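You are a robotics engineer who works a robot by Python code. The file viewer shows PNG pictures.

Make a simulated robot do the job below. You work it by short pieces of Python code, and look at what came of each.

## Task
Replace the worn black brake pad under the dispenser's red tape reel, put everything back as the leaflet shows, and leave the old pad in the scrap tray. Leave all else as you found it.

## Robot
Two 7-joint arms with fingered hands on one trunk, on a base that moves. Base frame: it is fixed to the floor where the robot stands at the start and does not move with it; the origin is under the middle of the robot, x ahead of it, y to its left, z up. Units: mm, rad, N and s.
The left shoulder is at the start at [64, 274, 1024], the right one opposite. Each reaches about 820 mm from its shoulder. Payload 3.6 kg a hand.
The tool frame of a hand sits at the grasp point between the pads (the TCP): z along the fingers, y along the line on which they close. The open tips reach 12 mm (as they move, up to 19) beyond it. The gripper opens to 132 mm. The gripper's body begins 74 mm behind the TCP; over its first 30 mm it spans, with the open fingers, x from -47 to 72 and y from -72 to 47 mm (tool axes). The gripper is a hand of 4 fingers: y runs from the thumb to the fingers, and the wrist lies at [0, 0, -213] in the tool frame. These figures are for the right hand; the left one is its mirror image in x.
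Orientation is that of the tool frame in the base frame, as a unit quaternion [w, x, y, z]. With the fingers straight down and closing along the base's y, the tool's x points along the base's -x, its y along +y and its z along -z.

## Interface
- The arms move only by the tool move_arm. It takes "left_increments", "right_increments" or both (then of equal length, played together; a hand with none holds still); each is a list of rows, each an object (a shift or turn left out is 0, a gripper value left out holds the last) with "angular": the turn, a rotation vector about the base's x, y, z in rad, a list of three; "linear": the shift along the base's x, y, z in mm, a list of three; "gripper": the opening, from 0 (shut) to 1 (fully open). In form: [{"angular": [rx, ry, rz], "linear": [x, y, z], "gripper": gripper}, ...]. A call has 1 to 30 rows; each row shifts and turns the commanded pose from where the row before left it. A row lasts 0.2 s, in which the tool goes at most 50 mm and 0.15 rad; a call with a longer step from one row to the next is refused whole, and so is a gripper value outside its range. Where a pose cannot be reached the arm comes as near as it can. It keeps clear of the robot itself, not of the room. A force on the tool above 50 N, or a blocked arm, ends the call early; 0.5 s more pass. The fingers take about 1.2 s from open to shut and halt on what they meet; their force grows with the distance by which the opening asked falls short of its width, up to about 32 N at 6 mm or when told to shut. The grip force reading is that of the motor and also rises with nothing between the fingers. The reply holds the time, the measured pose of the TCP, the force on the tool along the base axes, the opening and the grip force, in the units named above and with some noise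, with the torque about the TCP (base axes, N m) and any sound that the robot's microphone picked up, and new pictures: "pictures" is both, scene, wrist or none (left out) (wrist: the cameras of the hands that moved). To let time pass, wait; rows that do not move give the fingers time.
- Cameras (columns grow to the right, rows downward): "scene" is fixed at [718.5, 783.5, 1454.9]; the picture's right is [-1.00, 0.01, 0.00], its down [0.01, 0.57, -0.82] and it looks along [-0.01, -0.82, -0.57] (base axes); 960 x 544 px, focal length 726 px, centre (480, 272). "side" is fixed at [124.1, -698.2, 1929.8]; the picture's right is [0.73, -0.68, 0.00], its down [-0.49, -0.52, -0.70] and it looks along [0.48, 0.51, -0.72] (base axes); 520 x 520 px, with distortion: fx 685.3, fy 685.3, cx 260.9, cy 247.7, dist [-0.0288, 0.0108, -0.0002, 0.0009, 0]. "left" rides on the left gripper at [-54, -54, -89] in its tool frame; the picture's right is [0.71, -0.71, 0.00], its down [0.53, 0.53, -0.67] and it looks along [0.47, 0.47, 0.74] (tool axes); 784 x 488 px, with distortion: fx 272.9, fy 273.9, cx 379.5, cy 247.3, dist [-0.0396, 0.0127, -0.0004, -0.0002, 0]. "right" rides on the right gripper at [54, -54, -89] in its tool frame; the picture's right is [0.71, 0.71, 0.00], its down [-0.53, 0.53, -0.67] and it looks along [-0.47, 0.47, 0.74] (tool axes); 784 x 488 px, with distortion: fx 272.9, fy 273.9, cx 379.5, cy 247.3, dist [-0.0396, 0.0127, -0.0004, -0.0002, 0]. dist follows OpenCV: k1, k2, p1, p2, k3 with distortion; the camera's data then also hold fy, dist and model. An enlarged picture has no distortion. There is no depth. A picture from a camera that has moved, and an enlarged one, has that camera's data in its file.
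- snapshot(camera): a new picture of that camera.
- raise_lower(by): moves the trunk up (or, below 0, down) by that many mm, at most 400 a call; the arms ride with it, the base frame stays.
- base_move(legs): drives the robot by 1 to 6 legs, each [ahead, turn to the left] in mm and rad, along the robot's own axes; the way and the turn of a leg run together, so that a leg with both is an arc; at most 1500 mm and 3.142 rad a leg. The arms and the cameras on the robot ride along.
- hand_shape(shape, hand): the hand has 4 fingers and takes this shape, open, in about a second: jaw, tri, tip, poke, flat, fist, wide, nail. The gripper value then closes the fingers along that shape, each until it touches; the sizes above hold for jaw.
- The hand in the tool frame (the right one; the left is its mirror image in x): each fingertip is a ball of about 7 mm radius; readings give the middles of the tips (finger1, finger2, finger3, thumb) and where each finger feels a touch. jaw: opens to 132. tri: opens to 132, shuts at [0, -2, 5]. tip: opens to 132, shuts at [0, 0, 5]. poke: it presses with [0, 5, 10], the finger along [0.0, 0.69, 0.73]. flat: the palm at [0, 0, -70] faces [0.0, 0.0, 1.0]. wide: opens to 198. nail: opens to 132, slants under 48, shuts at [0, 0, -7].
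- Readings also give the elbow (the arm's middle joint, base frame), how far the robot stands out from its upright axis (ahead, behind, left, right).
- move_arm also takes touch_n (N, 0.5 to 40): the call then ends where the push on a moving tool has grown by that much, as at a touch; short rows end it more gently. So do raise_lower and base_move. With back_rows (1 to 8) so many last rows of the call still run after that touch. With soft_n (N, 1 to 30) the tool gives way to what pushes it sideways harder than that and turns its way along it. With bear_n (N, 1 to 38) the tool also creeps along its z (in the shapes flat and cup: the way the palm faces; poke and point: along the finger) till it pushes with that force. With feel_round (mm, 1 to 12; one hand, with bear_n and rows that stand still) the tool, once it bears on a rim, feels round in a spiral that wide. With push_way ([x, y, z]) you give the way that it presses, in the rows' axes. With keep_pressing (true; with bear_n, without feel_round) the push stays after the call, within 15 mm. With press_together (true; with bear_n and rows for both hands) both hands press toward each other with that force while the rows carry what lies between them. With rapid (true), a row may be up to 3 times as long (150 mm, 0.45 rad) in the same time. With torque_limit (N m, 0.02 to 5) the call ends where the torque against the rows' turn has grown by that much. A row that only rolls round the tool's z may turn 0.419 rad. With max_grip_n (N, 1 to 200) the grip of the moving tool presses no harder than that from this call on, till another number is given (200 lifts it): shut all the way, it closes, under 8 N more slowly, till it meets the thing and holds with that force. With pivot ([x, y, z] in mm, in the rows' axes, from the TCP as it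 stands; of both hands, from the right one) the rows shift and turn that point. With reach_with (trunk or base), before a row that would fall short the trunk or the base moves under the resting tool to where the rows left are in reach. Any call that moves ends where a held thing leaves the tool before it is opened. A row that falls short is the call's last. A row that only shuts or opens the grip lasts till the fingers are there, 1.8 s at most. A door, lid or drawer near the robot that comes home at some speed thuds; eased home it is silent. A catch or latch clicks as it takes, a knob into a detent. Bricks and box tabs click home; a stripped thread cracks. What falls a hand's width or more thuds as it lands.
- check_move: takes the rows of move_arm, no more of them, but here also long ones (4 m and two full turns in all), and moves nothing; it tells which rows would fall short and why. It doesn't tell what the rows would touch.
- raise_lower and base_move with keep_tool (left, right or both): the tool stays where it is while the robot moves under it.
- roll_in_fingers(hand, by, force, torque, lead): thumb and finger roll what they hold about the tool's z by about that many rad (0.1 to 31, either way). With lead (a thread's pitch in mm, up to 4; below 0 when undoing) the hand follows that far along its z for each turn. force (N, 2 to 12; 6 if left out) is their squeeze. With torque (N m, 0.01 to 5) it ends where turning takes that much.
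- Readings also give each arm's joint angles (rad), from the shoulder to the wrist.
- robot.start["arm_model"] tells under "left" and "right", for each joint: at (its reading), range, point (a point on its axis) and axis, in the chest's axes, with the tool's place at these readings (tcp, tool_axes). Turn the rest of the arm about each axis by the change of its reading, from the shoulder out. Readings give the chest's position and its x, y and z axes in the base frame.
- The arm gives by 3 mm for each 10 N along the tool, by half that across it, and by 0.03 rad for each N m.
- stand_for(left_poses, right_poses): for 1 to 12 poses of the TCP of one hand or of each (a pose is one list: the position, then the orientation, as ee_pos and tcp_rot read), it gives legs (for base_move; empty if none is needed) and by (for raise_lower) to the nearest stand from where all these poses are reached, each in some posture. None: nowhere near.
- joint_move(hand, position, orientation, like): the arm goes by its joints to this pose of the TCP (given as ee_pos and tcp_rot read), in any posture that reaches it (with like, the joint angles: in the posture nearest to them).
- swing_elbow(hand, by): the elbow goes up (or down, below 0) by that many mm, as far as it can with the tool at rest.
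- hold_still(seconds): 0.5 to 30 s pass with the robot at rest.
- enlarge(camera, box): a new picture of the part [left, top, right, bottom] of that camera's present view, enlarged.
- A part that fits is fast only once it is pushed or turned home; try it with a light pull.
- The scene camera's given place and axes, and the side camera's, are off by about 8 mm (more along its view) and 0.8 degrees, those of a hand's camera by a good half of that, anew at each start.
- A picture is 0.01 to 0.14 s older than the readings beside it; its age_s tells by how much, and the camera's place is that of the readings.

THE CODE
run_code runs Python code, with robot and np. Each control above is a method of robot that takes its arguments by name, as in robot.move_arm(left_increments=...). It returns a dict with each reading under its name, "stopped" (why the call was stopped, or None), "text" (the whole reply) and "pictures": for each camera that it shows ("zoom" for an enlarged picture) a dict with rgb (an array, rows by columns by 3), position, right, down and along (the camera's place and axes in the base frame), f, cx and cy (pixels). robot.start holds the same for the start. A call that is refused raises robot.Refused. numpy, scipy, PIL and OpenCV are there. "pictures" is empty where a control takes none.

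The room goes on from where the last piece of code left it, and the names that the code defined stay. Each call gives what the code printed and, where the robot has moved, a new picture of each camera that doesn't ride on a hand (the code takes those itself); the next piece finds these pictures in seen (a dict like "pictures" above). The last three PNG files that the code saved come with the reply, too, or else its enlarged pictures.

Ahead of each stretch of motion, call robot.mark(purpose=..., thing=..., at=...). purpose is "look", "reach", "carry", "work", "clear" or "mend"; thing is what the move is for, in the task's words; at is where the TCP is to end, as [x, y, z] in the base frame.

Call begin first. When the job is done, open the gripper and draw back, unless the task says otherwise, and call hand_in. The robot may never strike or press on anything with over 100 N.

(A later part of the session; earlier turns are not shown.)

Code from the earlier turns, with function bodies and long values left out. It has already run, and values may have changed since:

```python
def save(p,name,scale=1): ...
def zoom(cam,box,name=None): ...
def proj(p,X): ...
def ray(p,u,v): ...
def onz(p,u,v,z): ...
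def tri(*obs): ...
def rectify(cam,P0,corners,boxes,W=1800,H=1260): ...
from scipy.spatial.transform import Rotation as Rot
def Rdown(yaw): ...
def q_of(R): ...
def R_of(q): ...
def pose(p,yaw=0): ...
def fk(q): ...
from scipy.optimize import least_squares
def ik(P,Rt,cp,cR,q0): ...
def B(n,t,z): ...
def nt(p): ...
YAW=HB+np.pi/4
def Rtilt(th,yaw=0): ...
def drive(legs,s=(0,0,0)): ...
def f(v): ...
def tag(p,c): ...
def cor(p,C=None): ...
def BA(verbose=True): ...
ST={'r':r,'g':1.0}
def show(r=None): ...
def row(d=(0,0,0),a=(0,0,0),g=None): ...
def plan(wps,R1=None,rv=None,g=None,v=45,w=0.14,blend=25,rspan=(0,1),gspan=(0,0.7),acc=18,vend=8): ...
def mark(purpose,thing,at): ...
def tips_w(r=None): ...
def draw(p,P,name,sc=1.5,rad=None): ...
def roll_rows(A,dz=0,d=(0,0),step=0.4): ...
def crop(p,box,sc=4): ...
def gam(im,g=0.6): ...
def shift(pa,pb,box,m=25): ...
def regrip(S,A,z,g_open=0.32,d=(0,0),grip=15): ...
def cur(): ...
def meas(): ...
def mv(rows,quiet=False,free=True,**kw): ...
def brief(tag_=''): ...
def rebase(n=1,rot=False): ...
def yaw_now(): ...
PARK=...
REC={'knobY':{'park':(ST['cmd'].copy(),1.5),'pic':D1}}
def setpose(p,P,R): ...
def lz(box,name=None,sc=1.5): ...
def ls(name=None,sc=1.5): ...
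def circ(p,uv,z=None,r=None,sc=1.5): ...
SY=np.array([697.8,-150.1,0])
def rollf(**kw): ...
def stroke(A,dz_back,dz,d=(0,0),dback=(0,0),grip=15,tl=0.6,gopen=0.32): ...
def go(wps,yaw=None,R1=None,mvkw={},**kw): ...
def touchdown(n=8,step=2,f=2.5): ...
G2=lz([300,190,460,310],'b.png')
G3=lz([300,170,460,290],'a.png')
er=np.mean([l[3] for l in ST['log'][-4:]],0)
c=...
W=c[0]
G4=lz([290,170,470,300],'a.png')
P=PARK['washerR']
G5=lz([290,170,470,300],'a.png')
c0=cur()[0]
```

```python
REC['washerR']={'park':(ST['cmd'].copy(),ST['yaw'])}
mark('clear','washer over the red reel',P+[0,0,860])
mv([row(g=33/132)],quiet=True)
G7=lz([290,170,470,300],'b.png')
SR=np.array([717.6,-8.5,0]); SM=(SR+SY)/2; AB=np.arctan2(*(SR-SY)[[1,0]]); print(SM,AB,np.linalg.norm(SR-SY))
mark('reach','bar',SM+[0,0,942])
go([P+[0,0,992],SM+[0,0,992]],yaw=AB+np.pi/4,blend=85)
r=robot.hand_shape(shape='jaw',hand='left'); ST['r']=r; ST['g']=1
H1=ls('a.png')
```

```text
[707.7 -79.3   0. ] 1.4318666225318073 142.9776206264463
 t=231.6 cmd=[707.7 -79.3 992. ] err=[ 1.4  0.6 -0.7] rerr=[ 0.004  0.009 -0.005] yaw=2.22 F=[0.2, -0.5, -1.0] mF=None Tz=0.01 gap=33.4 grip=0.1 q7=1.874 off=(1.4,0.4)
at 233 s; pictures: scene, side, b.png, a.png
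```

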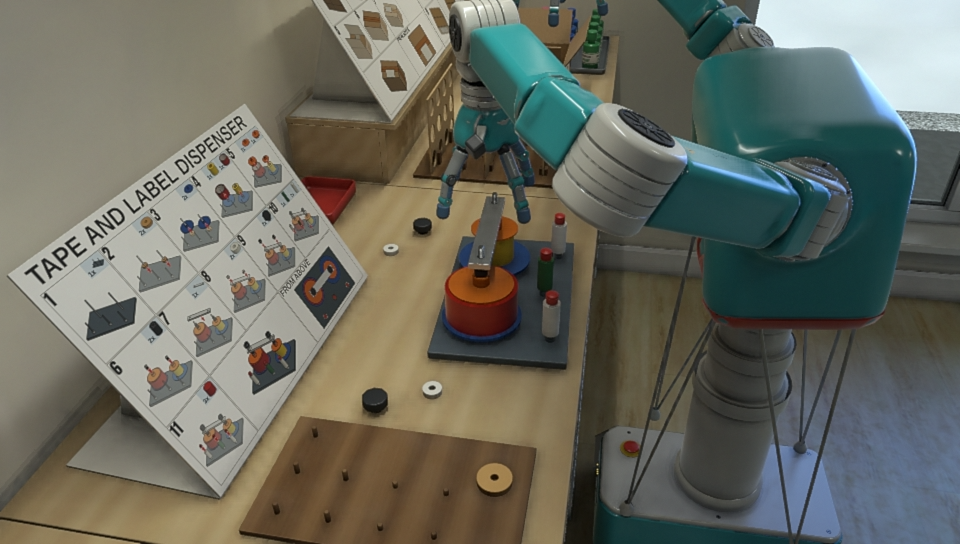

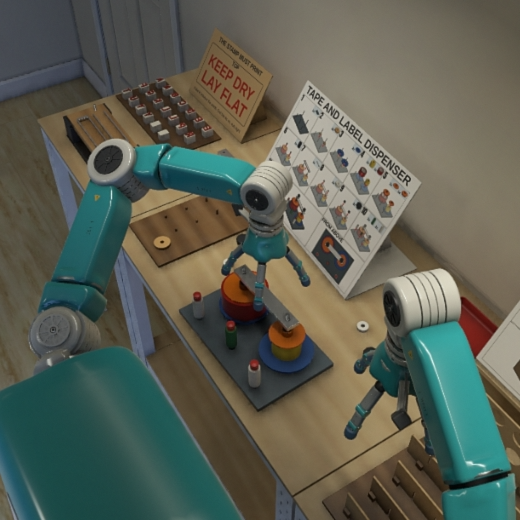

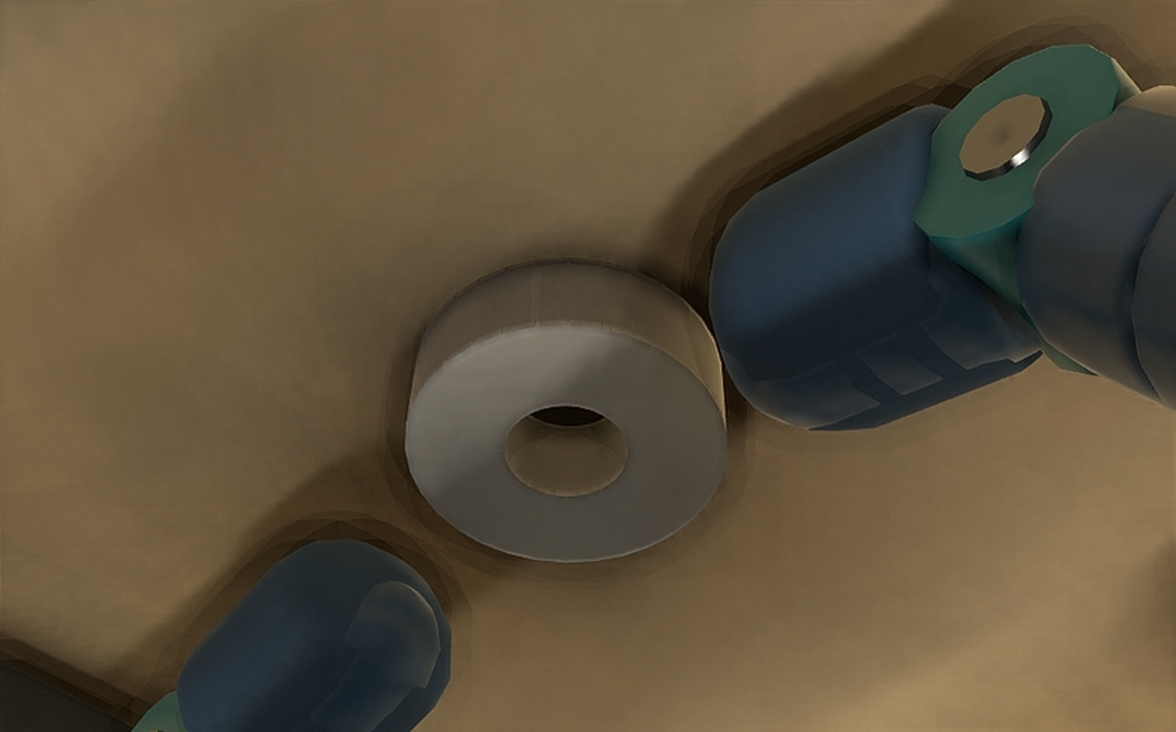

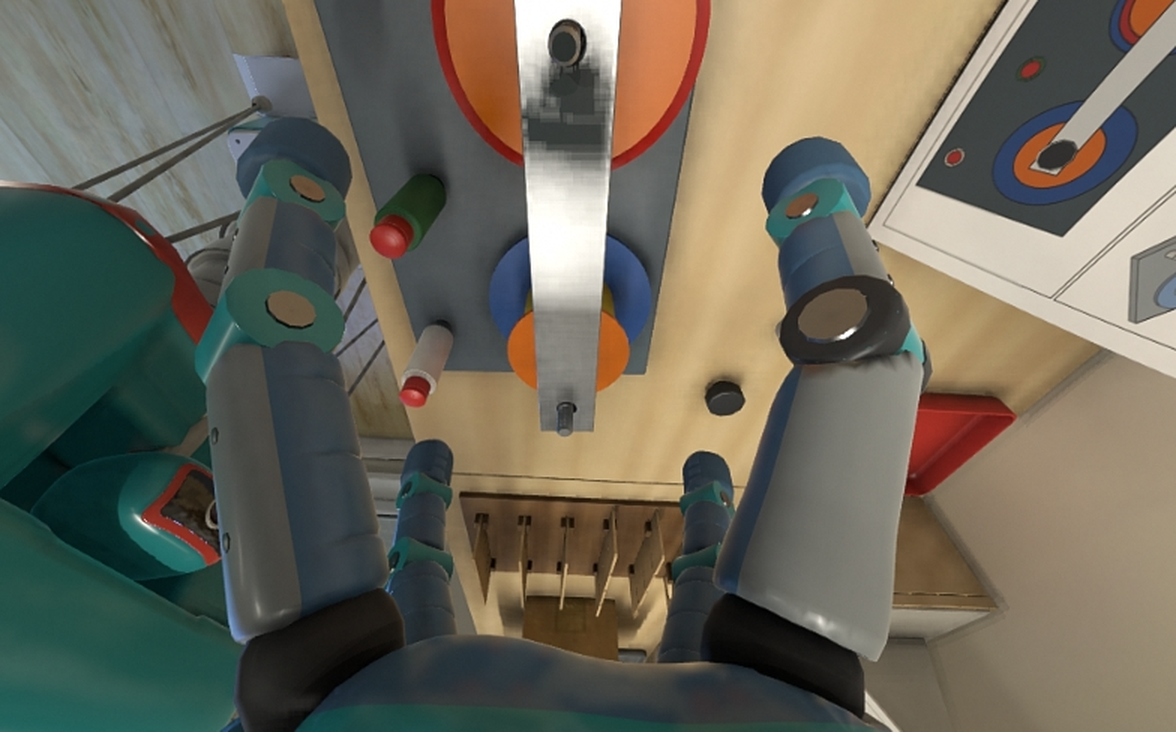

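```python
c=circ(G7,[(405,440),(425,385),(490,337),(565,323),(645,337),(705,385),(727,442),(700,510),(635,551),(566,562),(495,550),(430,506)],r=12); print('washerR parked',c,nt(c[0][:3])); REC['washerR']['xy']=c[0]
H2=lz([320,0,440,75],'a.png'); H3=lz([320,235,440,310],'b.png')
for p,S in((H2,SR),(H3,SY)): print(proj(cor(p),[S+[0,0,956.6],S+[0,0,941]])*1.5)
```

```text
washerR parked (array([779.3 , 115.35, 831.48,  12.  ]), 0.2) [744.3 258.2 831.5]
[[570.35668134 284.90090406]
 [574.76054268 259.91169574]]
[[570.18839762 502.4993254 ]
 [572.62305011 344.11818565]]
at 233 s; pictures: a.png, b.png
```

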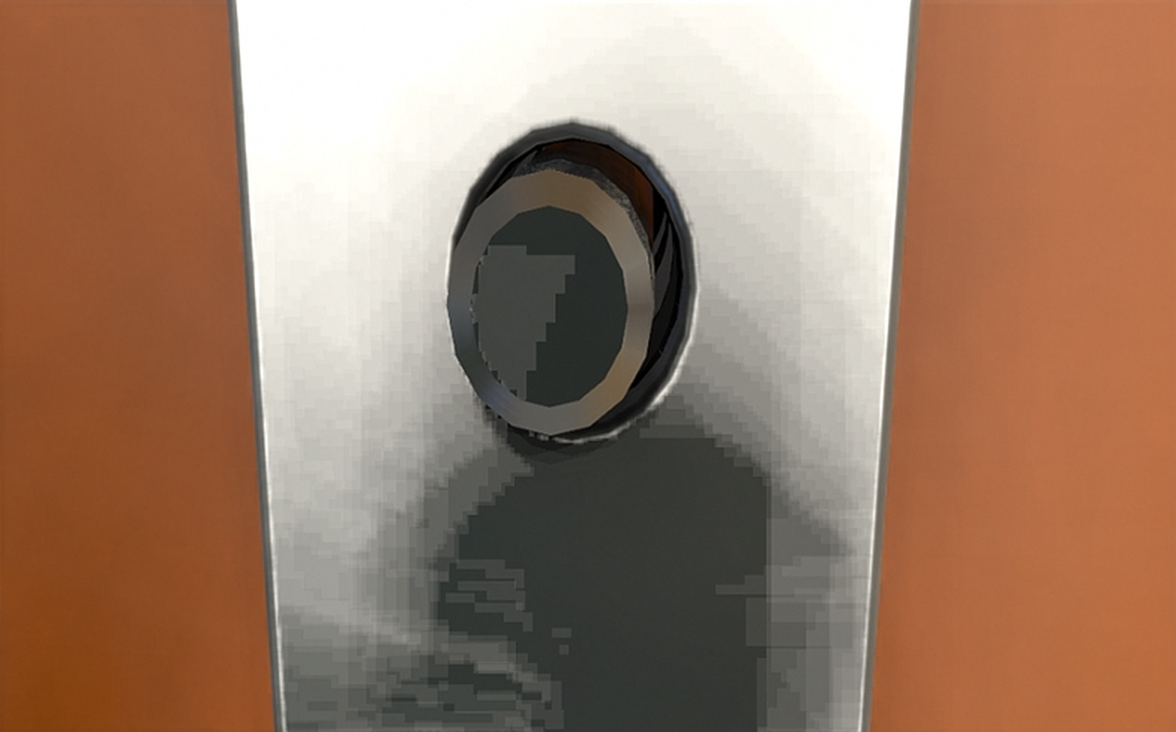

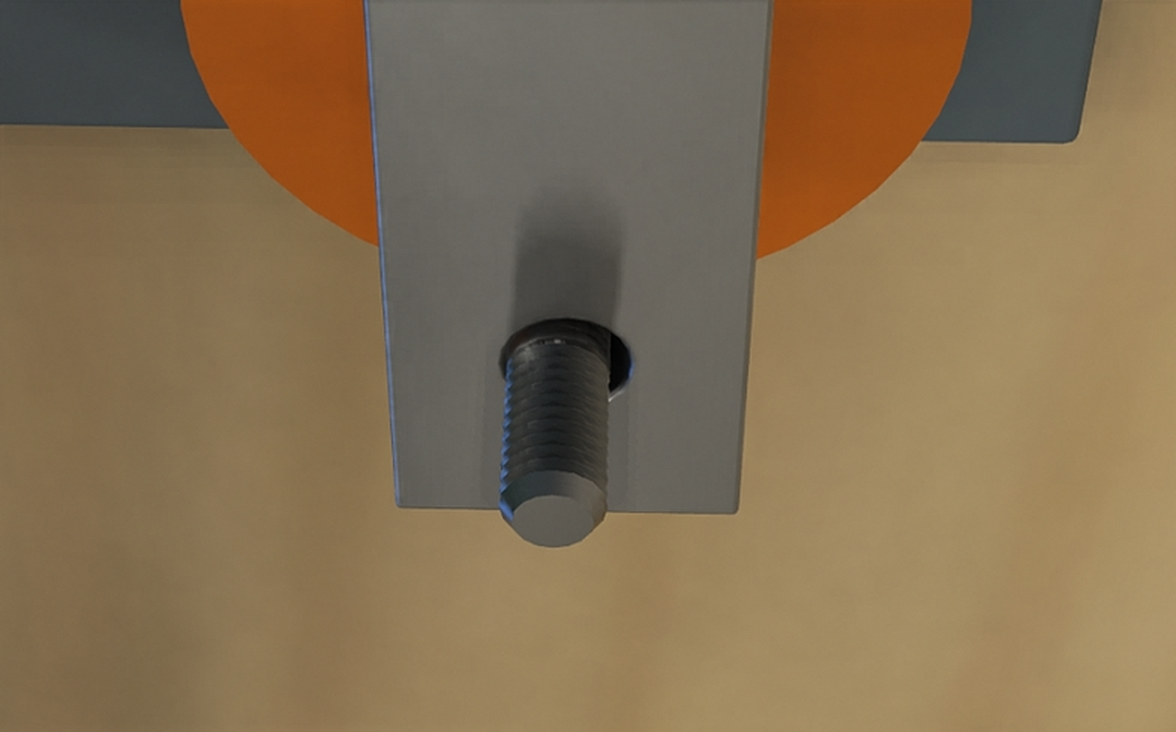

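```python
k=1/1.5
tR=onz(cor(H2),549*k,306*k,956.6); tY=onz(cor(H3),553*k,521*k,956.6); hR=onz(cor(H2),571*k,281*k,941); hY=onz(cor(H3),565*k,360*k,941)
print(tR.round(2),tY.round(2),np.linalg.norm(tR-tY),hR.round(2),hY.round(2),np.linalg.norm(hR-hY))
print('width',np.linalg.norm(onz(cor(H2),243*k,281*k,941)-onz(cor(H2),900*k,281*k,941)),np.linalg.norm(onz(cor(H3),388*k,360*k,941)-onz(cor(H3),750*k,360*k,941)))
M=(hR+hY)/2; M[2]=0
go([M+[0,0,942]],g=0.45,gspan=(0,0.1),v=20,acc=8,vend=4)
mv([row(g=0.0),row(),row()],max_grip_n=20)
print(ST['r']['left_fingertips'],ST['r'].get('left_touch'))
H4=ls('a.png')
SB=tag(zoom('scene',[400,185,580,290],'b.png'),'scene')
```

```text
[716.71  -9.01 956.6 ] [ 696.27 -152.01  956.6 ] 144.45570724589862 [717.35  -9.17 941.  ] [ 696.97 -151.8   941.  ] 144.07651981324568
width 28.01061289657788 27.892500218178665
 t=234.0 cmd=[707.2 -80.5 942. ] err=[ 0.4  0.1 -2. ] rerr=[ 0.003  0.01  -0.003] yaw=2.22 F=[0.0, 0.4, -0.6] mF=None Tz=0.0 gap=64.6 grip=0.7 q7=1.909 off=(0.1,-2.8)
 t=235.8 cmd=[707.2 -80.5 942. ] err=[ 0.4  0.1 -2.3] rerr=[ 0.003  0.01  -0.003] yaw=2.22 F=[0.2, 0.3, 0.2] mF=[0.03, 0.15, 0.06] Tz=-0.02 gap=38.0 grip=19.8 q7=1.909 off=(0.4,-1.5)
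[[-19.9, -0.5, 3.5], [-0.5, 19.6, 2.8], [20.7, -0.3, 3.5], [-0.2, -22.6, 2.5]] [[-20.3, -1.8, 4.3], [0.1, 19.8, 4.0], [20.3, 0.8, 4.7], [-1.0, -20.7, 3.0]]
at 236 s; pictures: scene, side, a.png, b.png
```

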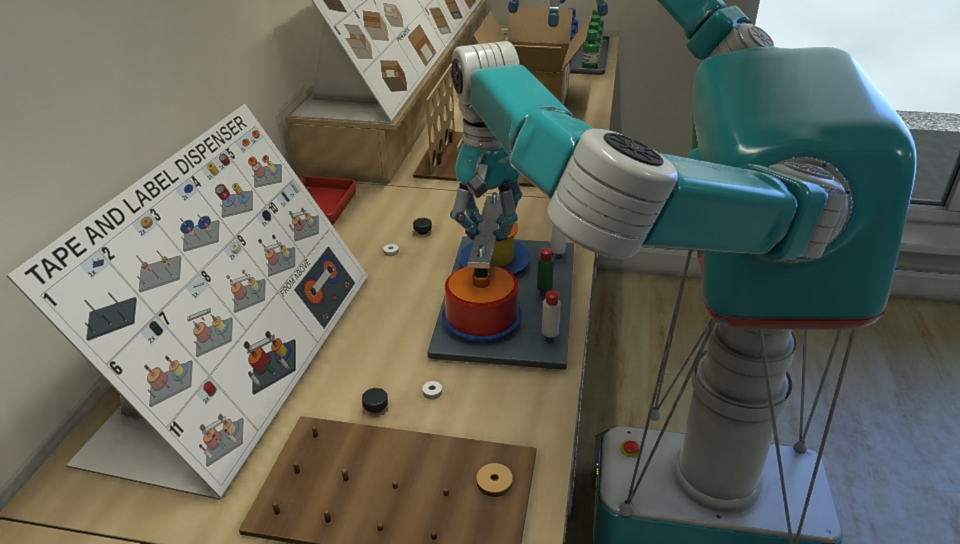

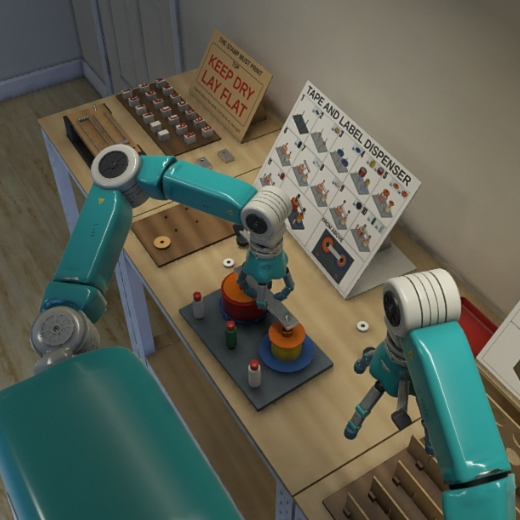

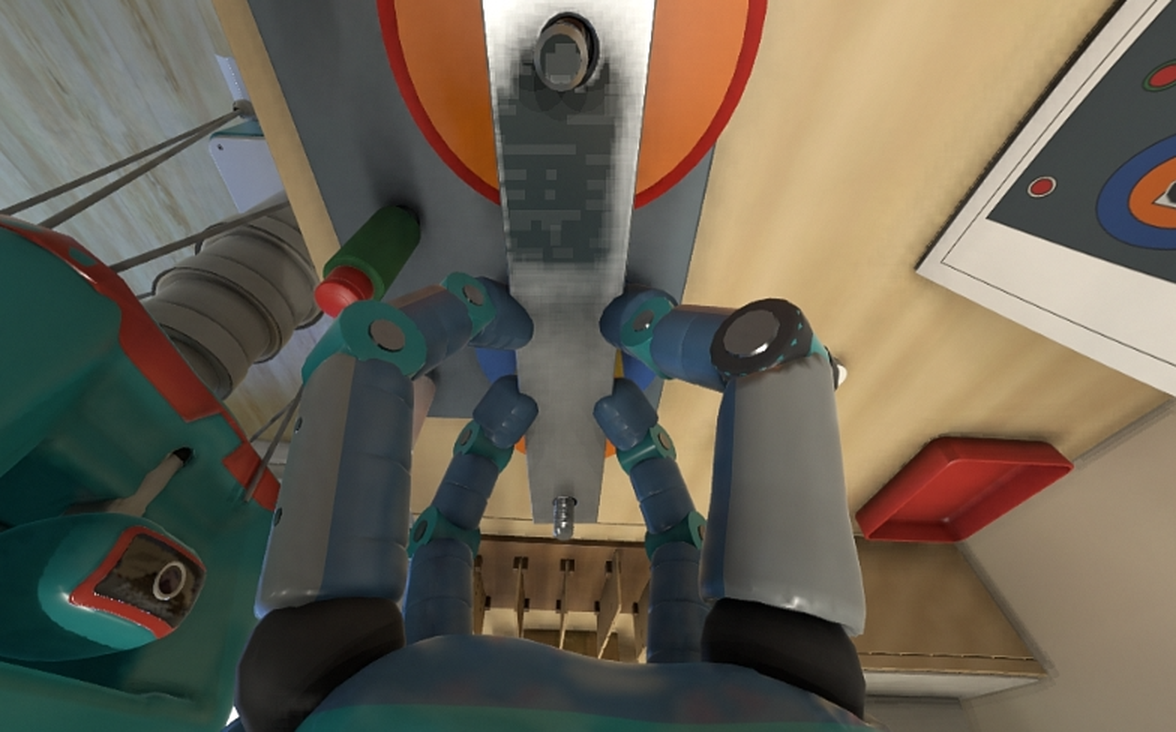

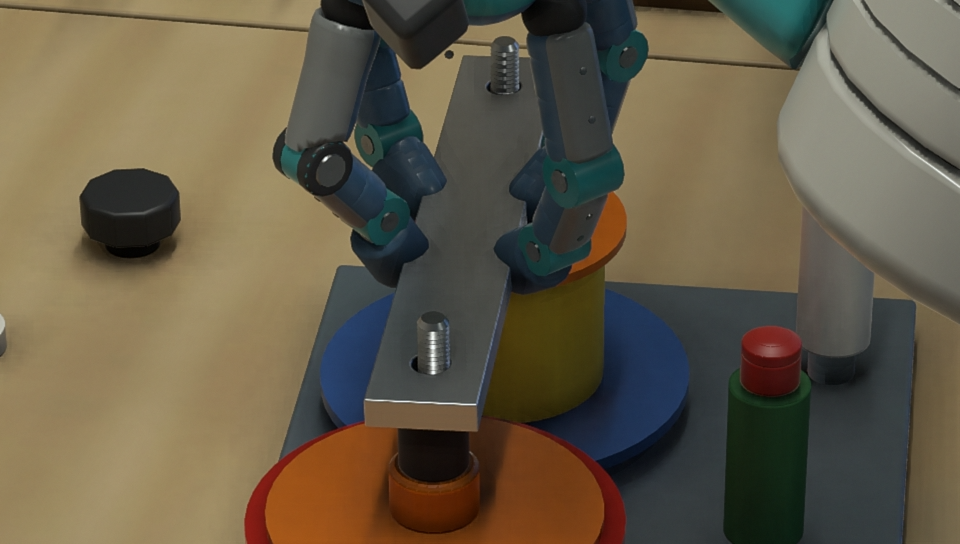

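```python
Wn=nt(REC['washerR']['xy'][:3]); dvec=np.array([np.cos(AB),np.sin(AB),0])
PARK['bar']=P=B(Wn[0],Wn[1],0)+39*dvec; print(nt(P))
mark('carry','bar',P+[0,0,839])
mv([row([0,0,3]),row([0,0,6]),row([0,0,8]),row([0,0,8]),row([0,0,5]),row(),row()])
print(ST['r']['left_fingertips'],ST['r'].get('left_touch'),ST['r']['left_torque'])
H5=ls('a.png'); H5a=lz([320,0,440,75]); H5b=lz([320,290,440,365])
SB2=tag(zoom('scene',[400,165,580,270],'b.png'),'scene')
```

```text
[742.4 297.2   0. ]
 t=237.3 cmd=[707.2 -80.5 972. ] err=[-0.6 -0.5  0. ] rerr=[ 0.003  0.01  -0.003] yaw=2.22 F=[0.0, 0.0, -0.8] mF=[-0.24, -0.17, -0.78] Tz=0.0 gap=37.8 grip=20.2 q7=1.895 off=(0.4,-1.5)
[[-19.9, -0.5, 3.5], [-0.5, 19.6, 2.8], [20.7, 0.6, 4.5], [-0.2, -22.6, 2.5]] [[-20.4, -1.3, 4.7], [1.5, 19.4, 4.0], [21.2, 0.9, 4.4], [-1.5, -20.8, 2.9]] [-0.01, 0.01, 0.0]
at 237 s; pictures: scene, side, a.png, b.png
```

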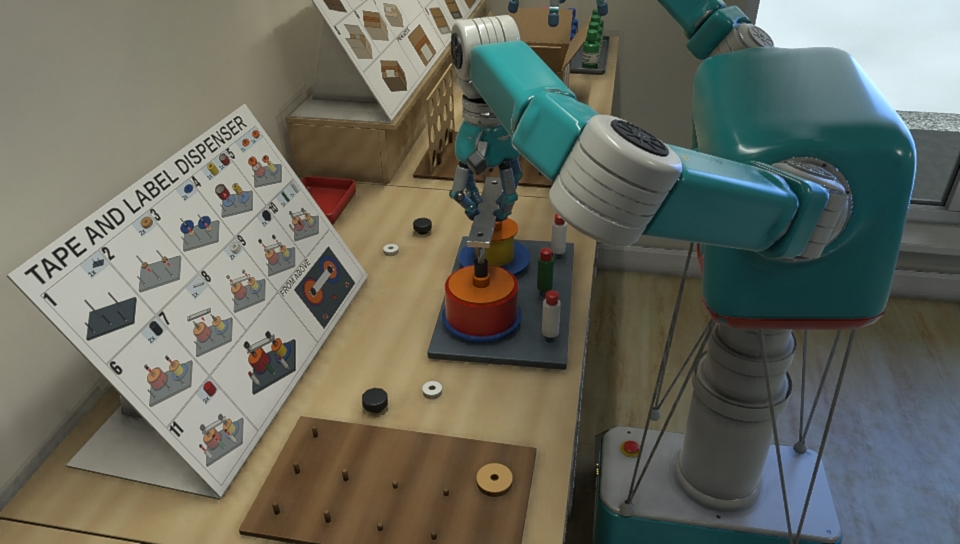

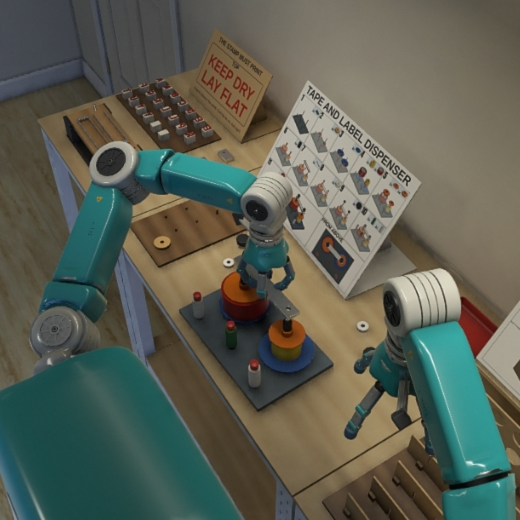

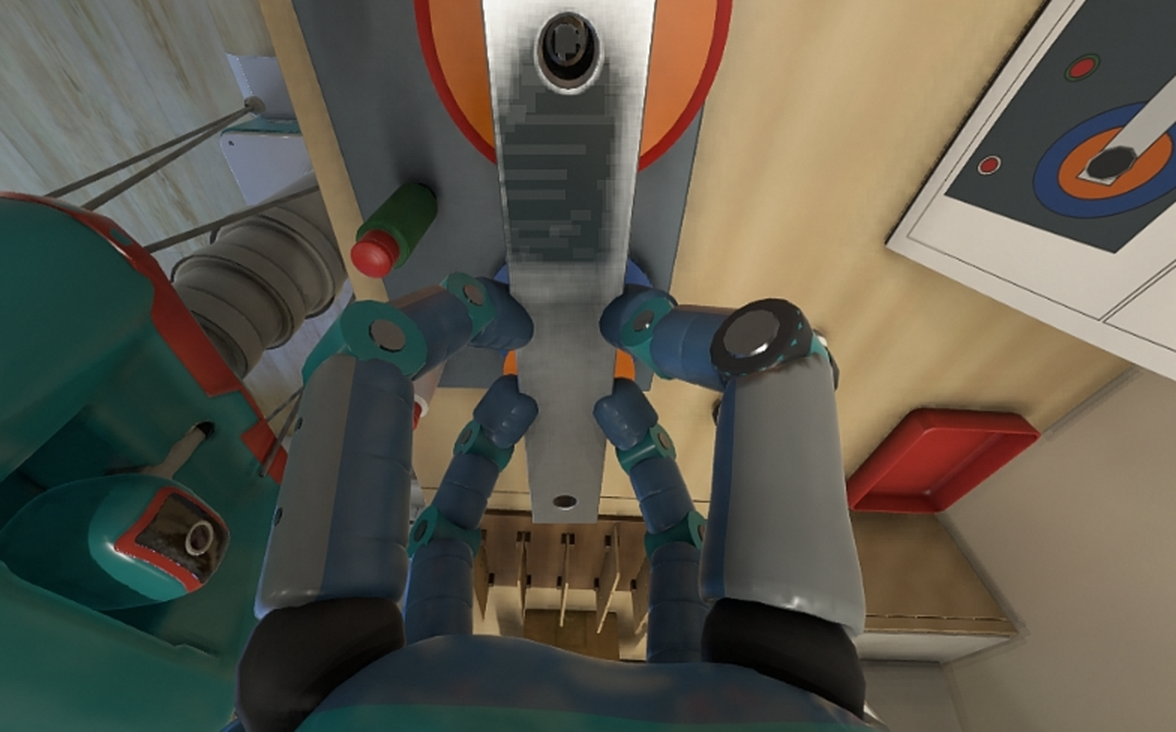

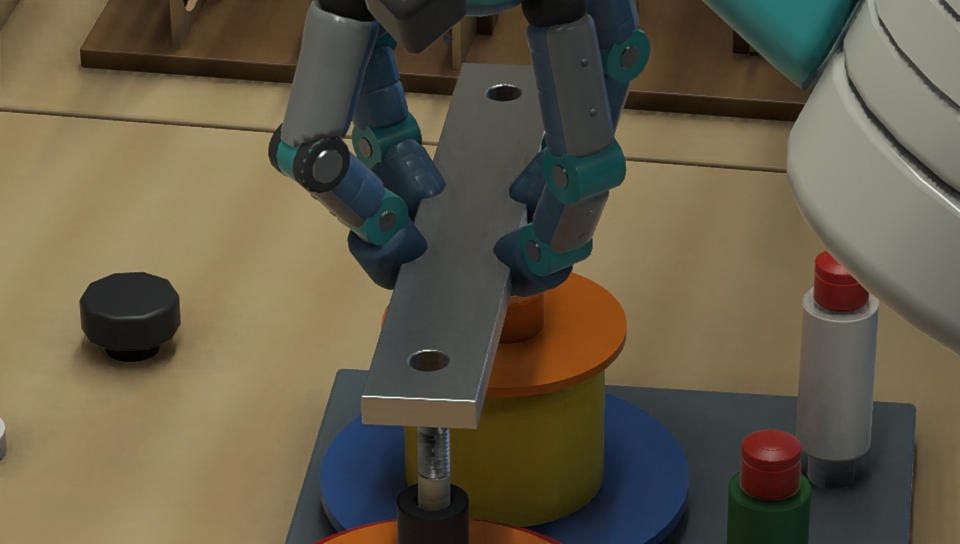

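```python
REC['bar']={'off':(ST['cmd'].copy(),ST['yaw'])}
c0=cur()[0]
go([c0+[0,0,12],P+[0,0,984],P+[0,0,847]],blend=[10,45])
touchdown(7)
print(ST['r']['left_fingertips'],ST['r'].get('left_touch'),ST['r']['left_torque'])
H6=ls('a.png')
SB3=tag(zoom('scene',[340,350,520,470],'b.png'),'scene')
```

```text
t=240.7 cmd=[784.7 153.9 847. ] err=[ 1.9  0.3 -0.3] rerr=[ 0.003  0.01  -0.003] yaw=2.22 F=[-0.3, -1.0, -0.4] mF=None Tz=0.0 gap=36.7 grip=19.5 q7=1.187 off=(0.4,-1.5)
STOPPED: stopped in row 7 (left hand): the force on the tool changed by as much as was asked; the commanded pose now lies on the row's line, as far along as the tool got | off [ 1.  -0.9  2.8] [ 0.007  0.01  -0.003]
down t=242.8 cmd=[784.7 153.9 835.8] err=[ 1.  -0.9  0. ] rerr=[ 0.007  0.01  -0.003] yaw=2.22 F=[-0.1, 0.5, 0.5] mF=None Tz=-0.03 gap=36.7 grip=20.1 q7=1.194 off=(0.7,-1.5)
[[-19.9, -0.5, 3.5], [-0.5, 19.6, 2.8], [21.2, -0.4, 3.6], [-0.2, -22.6, 2.5]] [[-19.2, -1.4, 4.0], [0.8, 20.0, 3.6], [20.8, 1.4, 4.1], [-1.8, -19.9, 3.0]] [0.1, -0.02, -0.03]
at 243 s; pictures: scene, side, a.png, b.png
```

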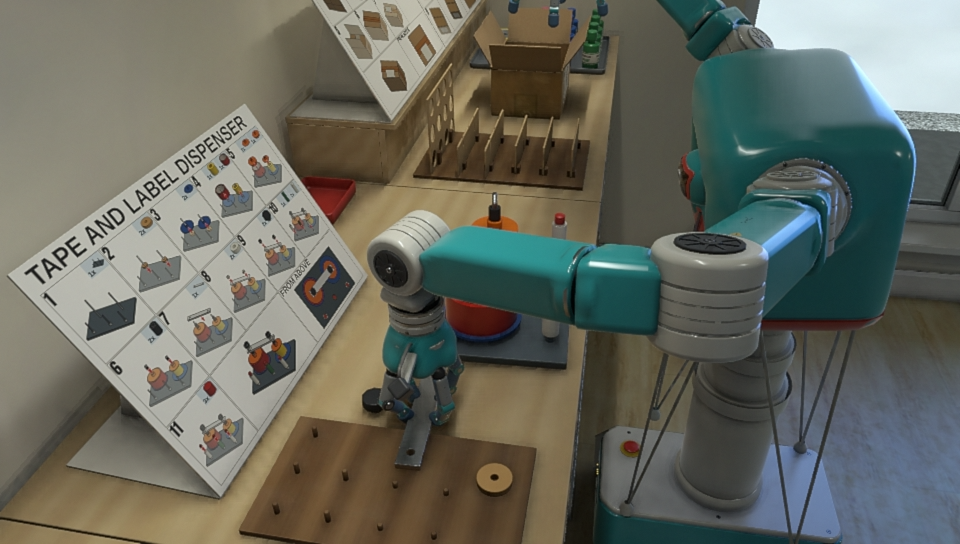

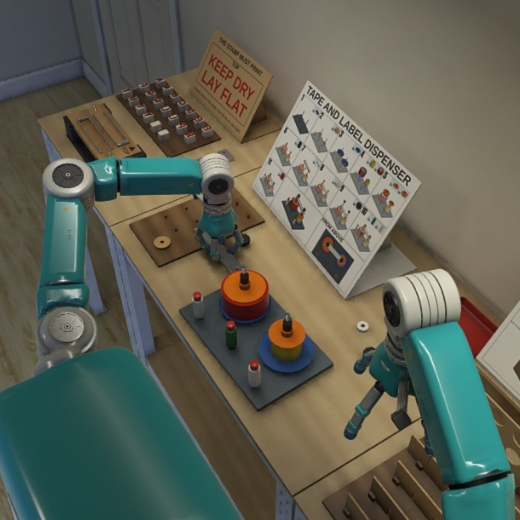

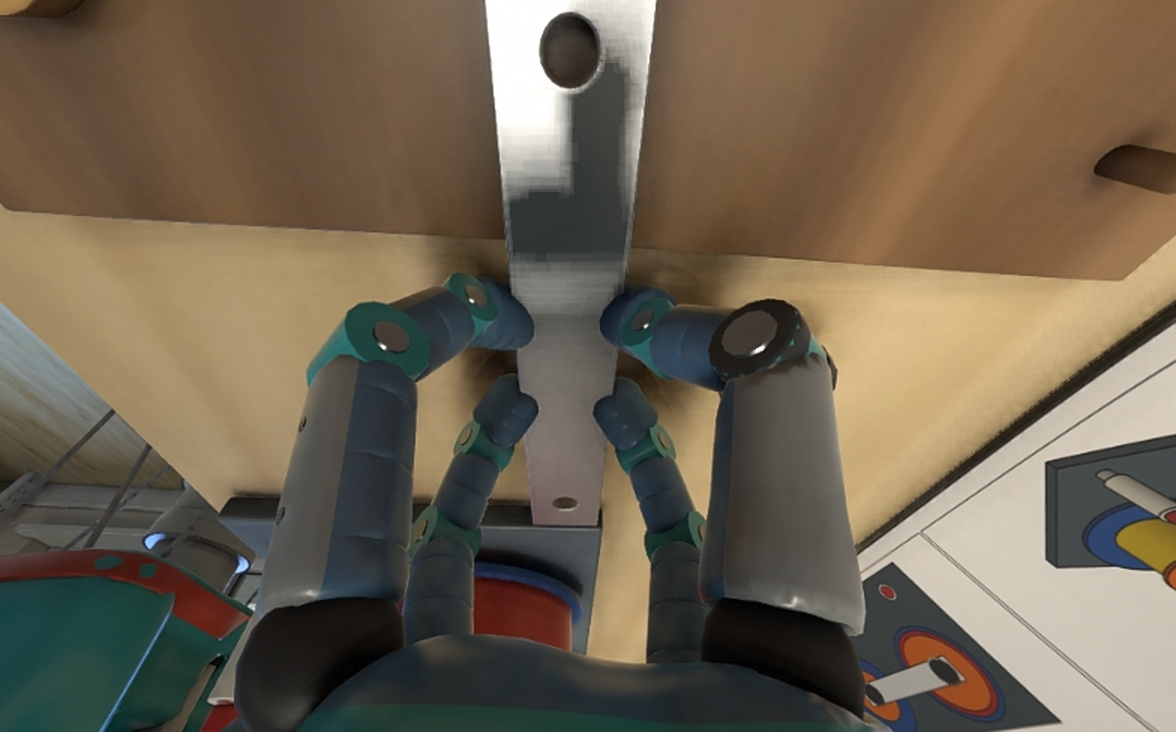

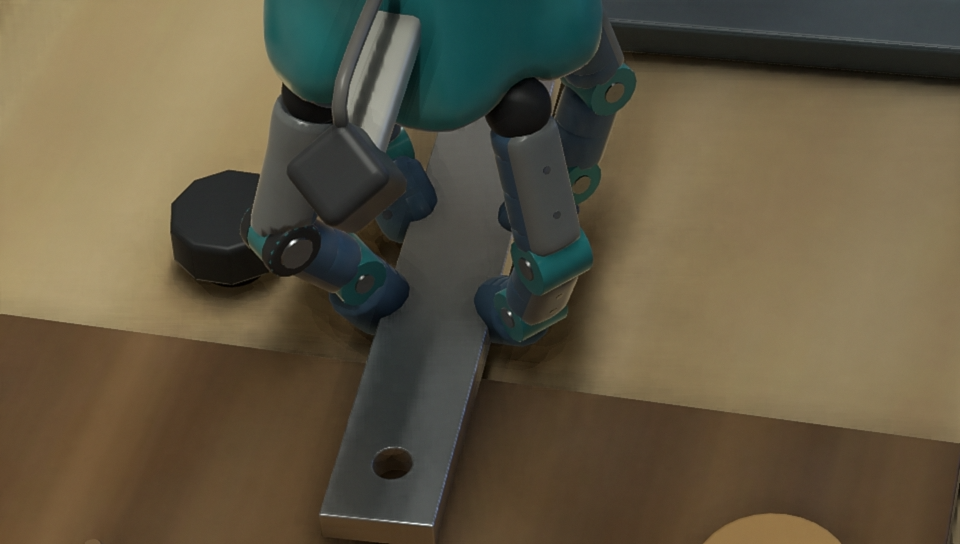

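```python
REC['bar']['park']=(ST['cmd'].copy(),ST['yaw'],ST['R'])
er=np.array([0.003,0.009,-0.003]); ST['R']=Rot.from_rotvec(er)*ST['R']; ST['log']=[]
mark('clear','bar',P+[0,0,870])
mv([row(g=54/132)],quiet=True)
H7=ls('b.png')
SR=np.array([717.2,-8.8,0])
mark('reach','black spacer',SR+[0,0,930])
go([P+[0,0,992],SR+[0,0,992],SR+[0,0,972]],yaw=YAW,blend=[85,16],g=34/132,gspan=(0.35,1),rspan=(0.15,1))
I1=lz([310,110,450,260],'a.png')
```

```text
t=247.5 cmd=[717.2  -8.8 972. ] err=[ 0.1 -0.   0.1] rerr=[-0.001  0.007  0.003] yaw=0.60 F=[0.7, 0.8, 0.2] mF=None Tz=0.0 gap=34.3 grip=0.1 q7=0.129 off=(-0.5,0.4)
at 247 s; pictures: scene, side, b.png, a.png
```

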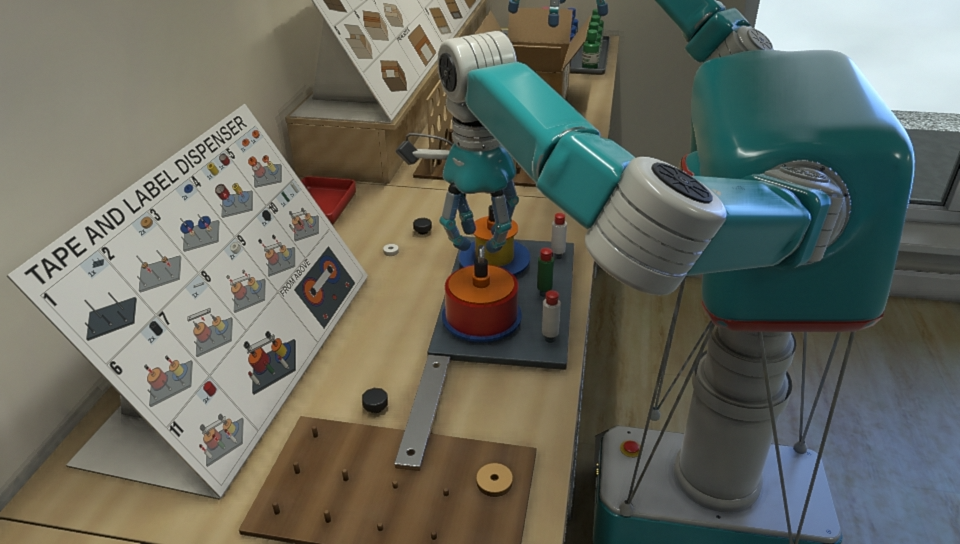

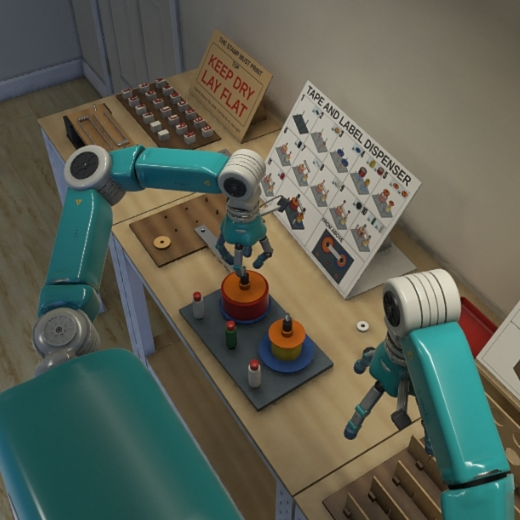

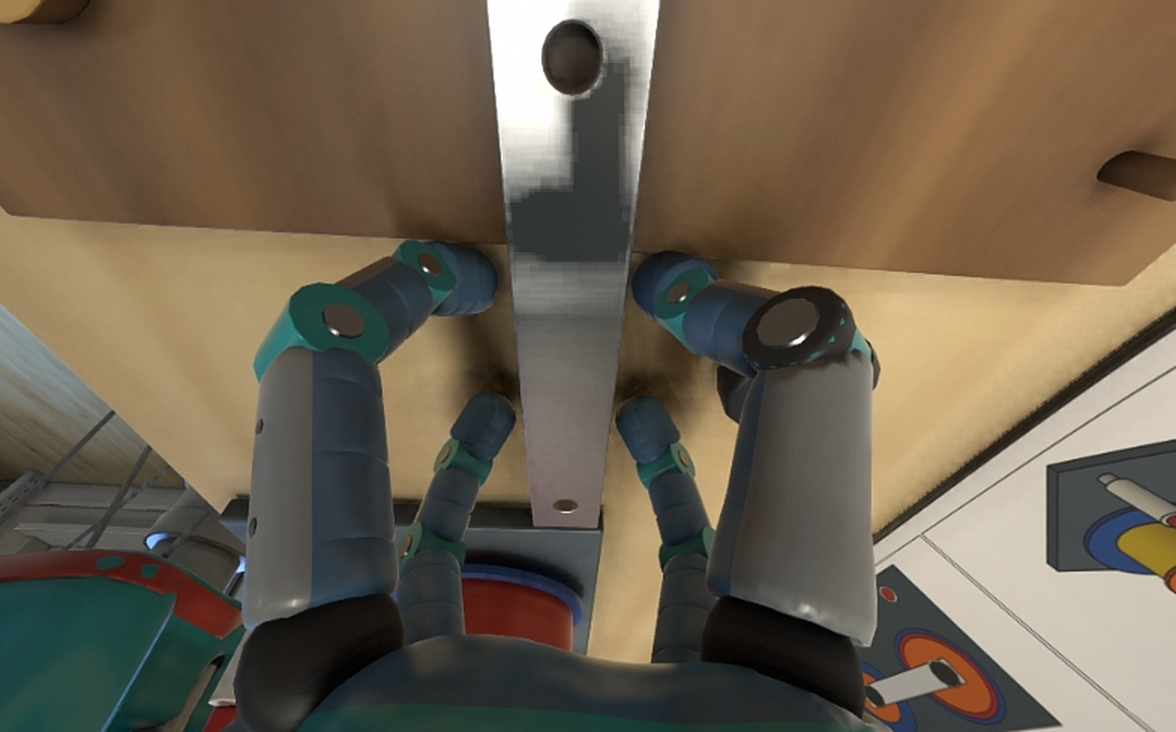

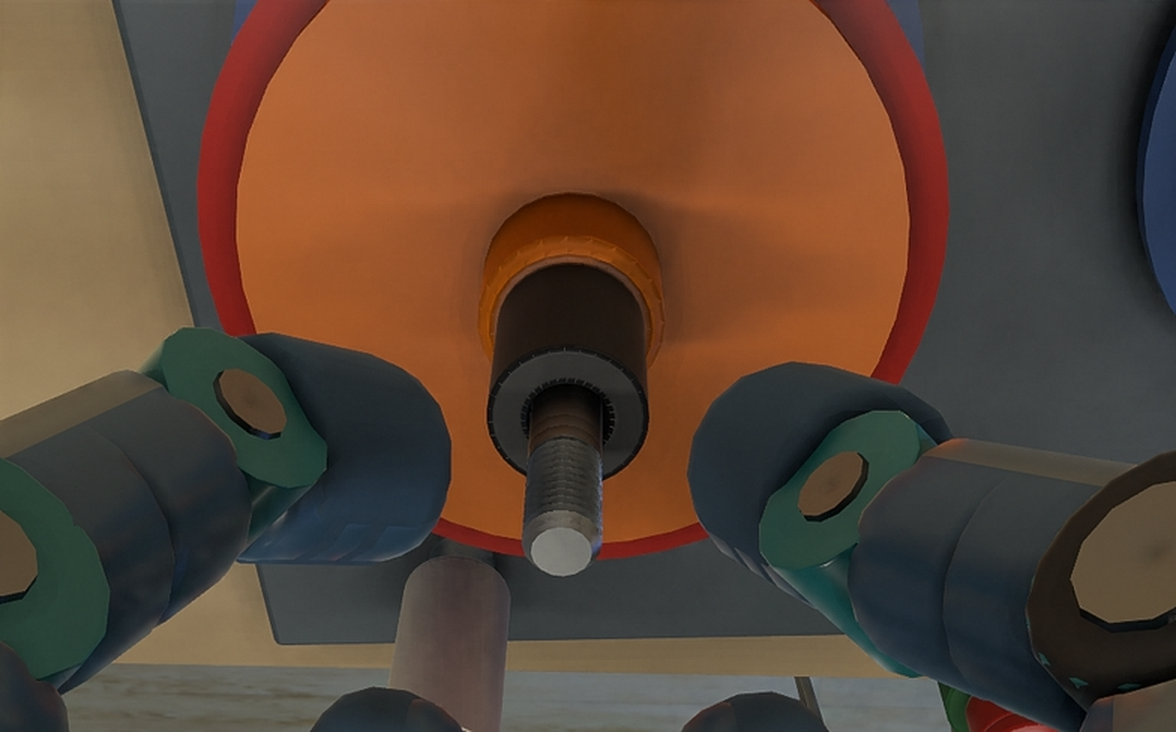

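```python
tip=onz(cor(I1),561*k,552*k,956.6); print('tip',tip.round(2))
print('spacer top',circ(I1,[(486,415),(500,375),(530,353),(568,345),(610,355),(640,382),(650,415),(635,455),(606,478),(524,476),(498,452)],r=9))
print('spacer top',circ(I1,[(486,415),(500,375),(530,353),(568,345),(610,355),(640,382),(650,415),(635,455),(606,478),(524,476),(498,452)],z=933))
def circ_axis(p,uv,xy,sc=1.5):
    q=cor(p)
    def f(v): return np.array([np.linalg.norm(onz(q,a/sc,b/sc,v[0])[:2]-xy[:2])-v[1] for a,b in uv])
    s=least_squares(f,[q['position'][2]-150,20]); return s.x.round(2),np.abs(s.fun).max().round(2)
print('hub top',circ_axis(I1,[(479,315),(495,270),(530,244),(571,236),(615,246),(650,277),(664,315)],SR))
print('hub base',circ_axis(I1,[(490,238),(525,205),(573,192),(620,204),(655,238)],SR))
print('cap',circ_axis(I1,[(237,215),(250,130),(290,45),(326,0),(820,0),(868,65),(900,150),(909,230),(900,310),(878,378),(256,335),(445,519),(697,520)],SR))
print('reel',circ_axis(I1,[(198,200),(205,125),(224,335),(948,210),(938,120),(935,305),(900,385),(440,533),(520,556),(605,558),(697,540)],SR))
S=np.array([tip[0],tip[1],0]); S=(S+SR)/2
go([S+[0,0,930]],v=25)
mv([row(g=0.0),row(),row()],max_grip_n=5)
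print(ST['r']['left_fingertips'],ST['r'].get('left_touch'))
I2=lz([310,190,450,300],'a.png')
```

```text
tip [717.05  -7.21 956.6 ]
spacer top (array([718.08,  -7.64, 933.75,   9.  ]), 0.12)
spacer top (array([717.63,  -7.54, 933.  ,   9.05]), 0.12)
hub top (array([911.61,  11.63]), np.float64(1.43))
hub base (array([902.62,  12.97]), np.float64(1.26))
cap (array([897.67,  43.49]), np.float64(1.62))
reel (array([894.84,  48.72]), np.float64(1.81))
 t=248.5 cmd=[717.1  -8.  930. ] err=[ 0.4 -0.3 -0.8] rerr=[-0.002  0.008  0.003] yaw=0.60 F=[-0.3, -0.2, -0.1] mF=None Tz=-0.02 gap=34.3 grip=0.1 q7=0.14 off=(-0.5,0.4)
 t=250.3 cmd=[717.1  -8.  930. ] err=[ 0.5 -0.5 -0.6] rerr=[-0.002  0.008  0.003] yaw=0.60 F=[0.3, -1.0, -0.1] mF=[0.42, -0.35, 0.24] Tz=0.0 gap=13.8 grip=5.4 q7=0.14 off=(0.3,0.9)
[[-13.4, -0.2, 5.1], [0.2, 13.4, 3.2], [14.1, 0.7, 4.7], [0.0, -11.6, 5.3]] [[-9.7, 0.9, 4.5], [1.2, 10.2, 4.2], [8.9, -0.2, 5.1], [-0.9, -8.0, 5.2]]
at 250 s; pictures: scene, side, a.png
```

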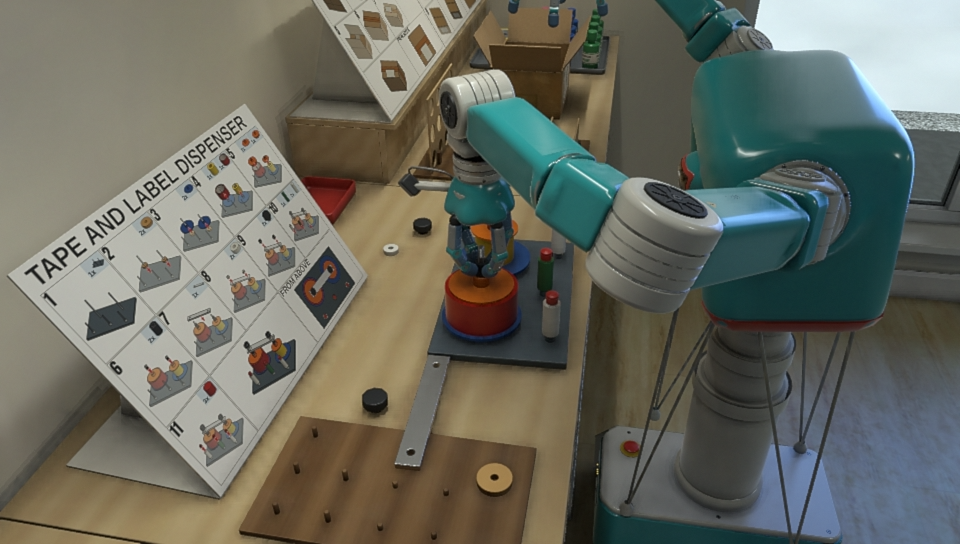

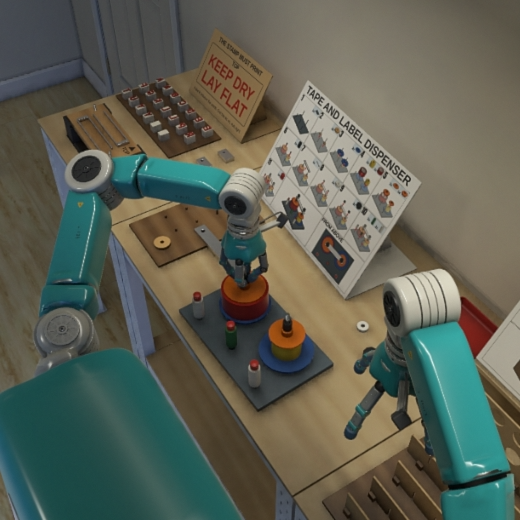

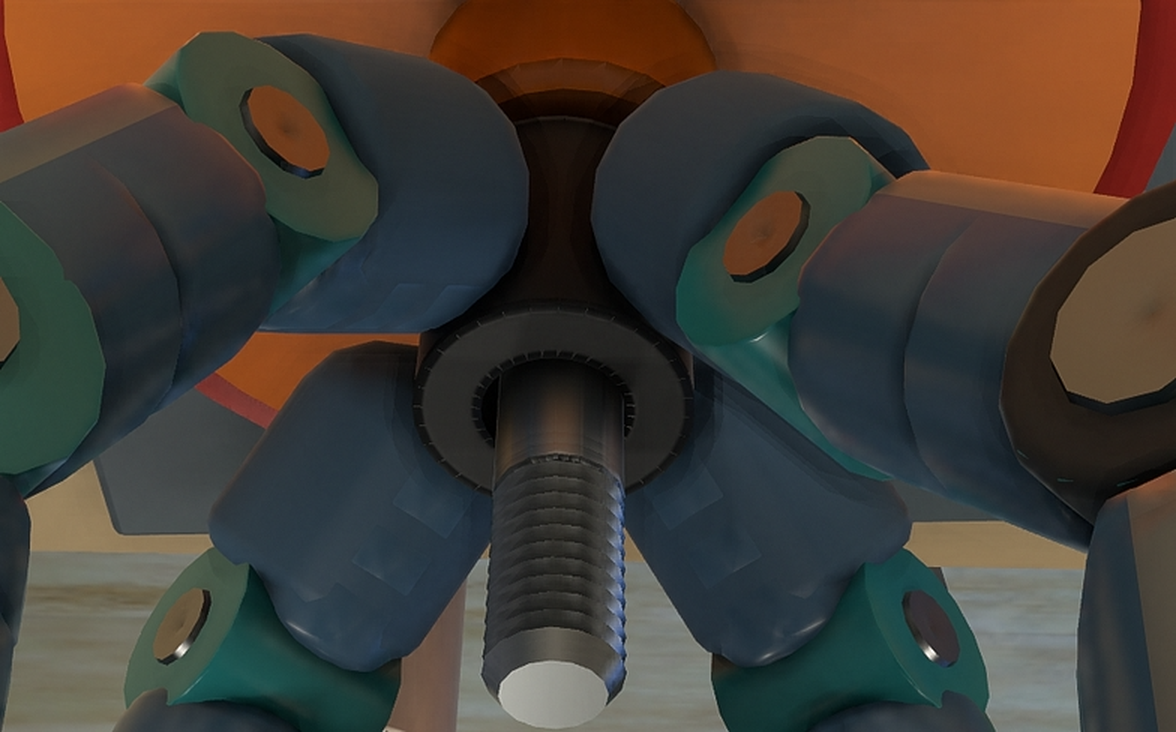

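```python
P=PARK['spacer']; mark('carry','black spacer',P+[0,0,840])
c0=cur()[0]
go([c0+[0,0,53]],v=16,acc=6,vend=6)
I3=lz([310,150,450,300],'a.png'); REC['spacer']={'off':(ST['cmd'].copy(),ST['yaw']),'pic_off':I3}
print(ST['r']['left_fingertips'],ST['r'].get('left_touch'))
if not ST['r']['stopped']:
    go([P+[0,0,985],P+[0,0,847]],blend=60)
    touchdown(7)
    I4=lz([310,190,450,300],'b.png')
```

```text
t=252.0 cmd=[717.1  -8.  983. ] err=[0.8 0.5 0.1] rerr=[-0.002  0.008  0.003] yaw=0.60 F=[-0.9, 0.0, 0.3] mF=None Tz=0.0 gap=13.8 grip=4.5 q7=0.124 off=(0.3,0.9)
[[-13.4, -0.2, 5.1], [0.2, 13.4, 3.2], [14.1, 0.7, 4.7], [0.0, -11.6, 5.3]] [[-9.1, 0.0, 4.9], [0.9, 9.4, 4.4], [9.6, 0.2, 4.5], [-0.8, -8.4, 4.5]]
 t=254.4 cmd=[ 794.3 -185.9  847. ] err=[ 1.5 -1.1  0.3] rerr=[-0.001  0.007  0.003] yaw=0.60 F=[-0.4, -0.3, 0.1] mF=None Tz=0.02 gap=13.8 grip=4.6 q7=0.204 off=(0.3,0.9)
STOPPED: stopped in row 7 (left hand): the force on the tool changed by as much as was asked; the commanded pose now lies on the row's line, as far along as the tool got | off [ 0.7 -1.4  5.4] [-0.001  0.007  0.003]
down t=256.3 cmd=[ 794.3 -185.9  838.4] err=[ 0.7 -1.4  0. ] rerr=[-0.001  0.007  0.003] yaw=0.60 F=[-0.1, -1.2, 0.8] mF=None Tz=0.01 gap=13.9 grip=5.0 q7=0.209 off=(-0.2,0.9)
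at 256 s; pictures: scene, side, a.png, b.png
```

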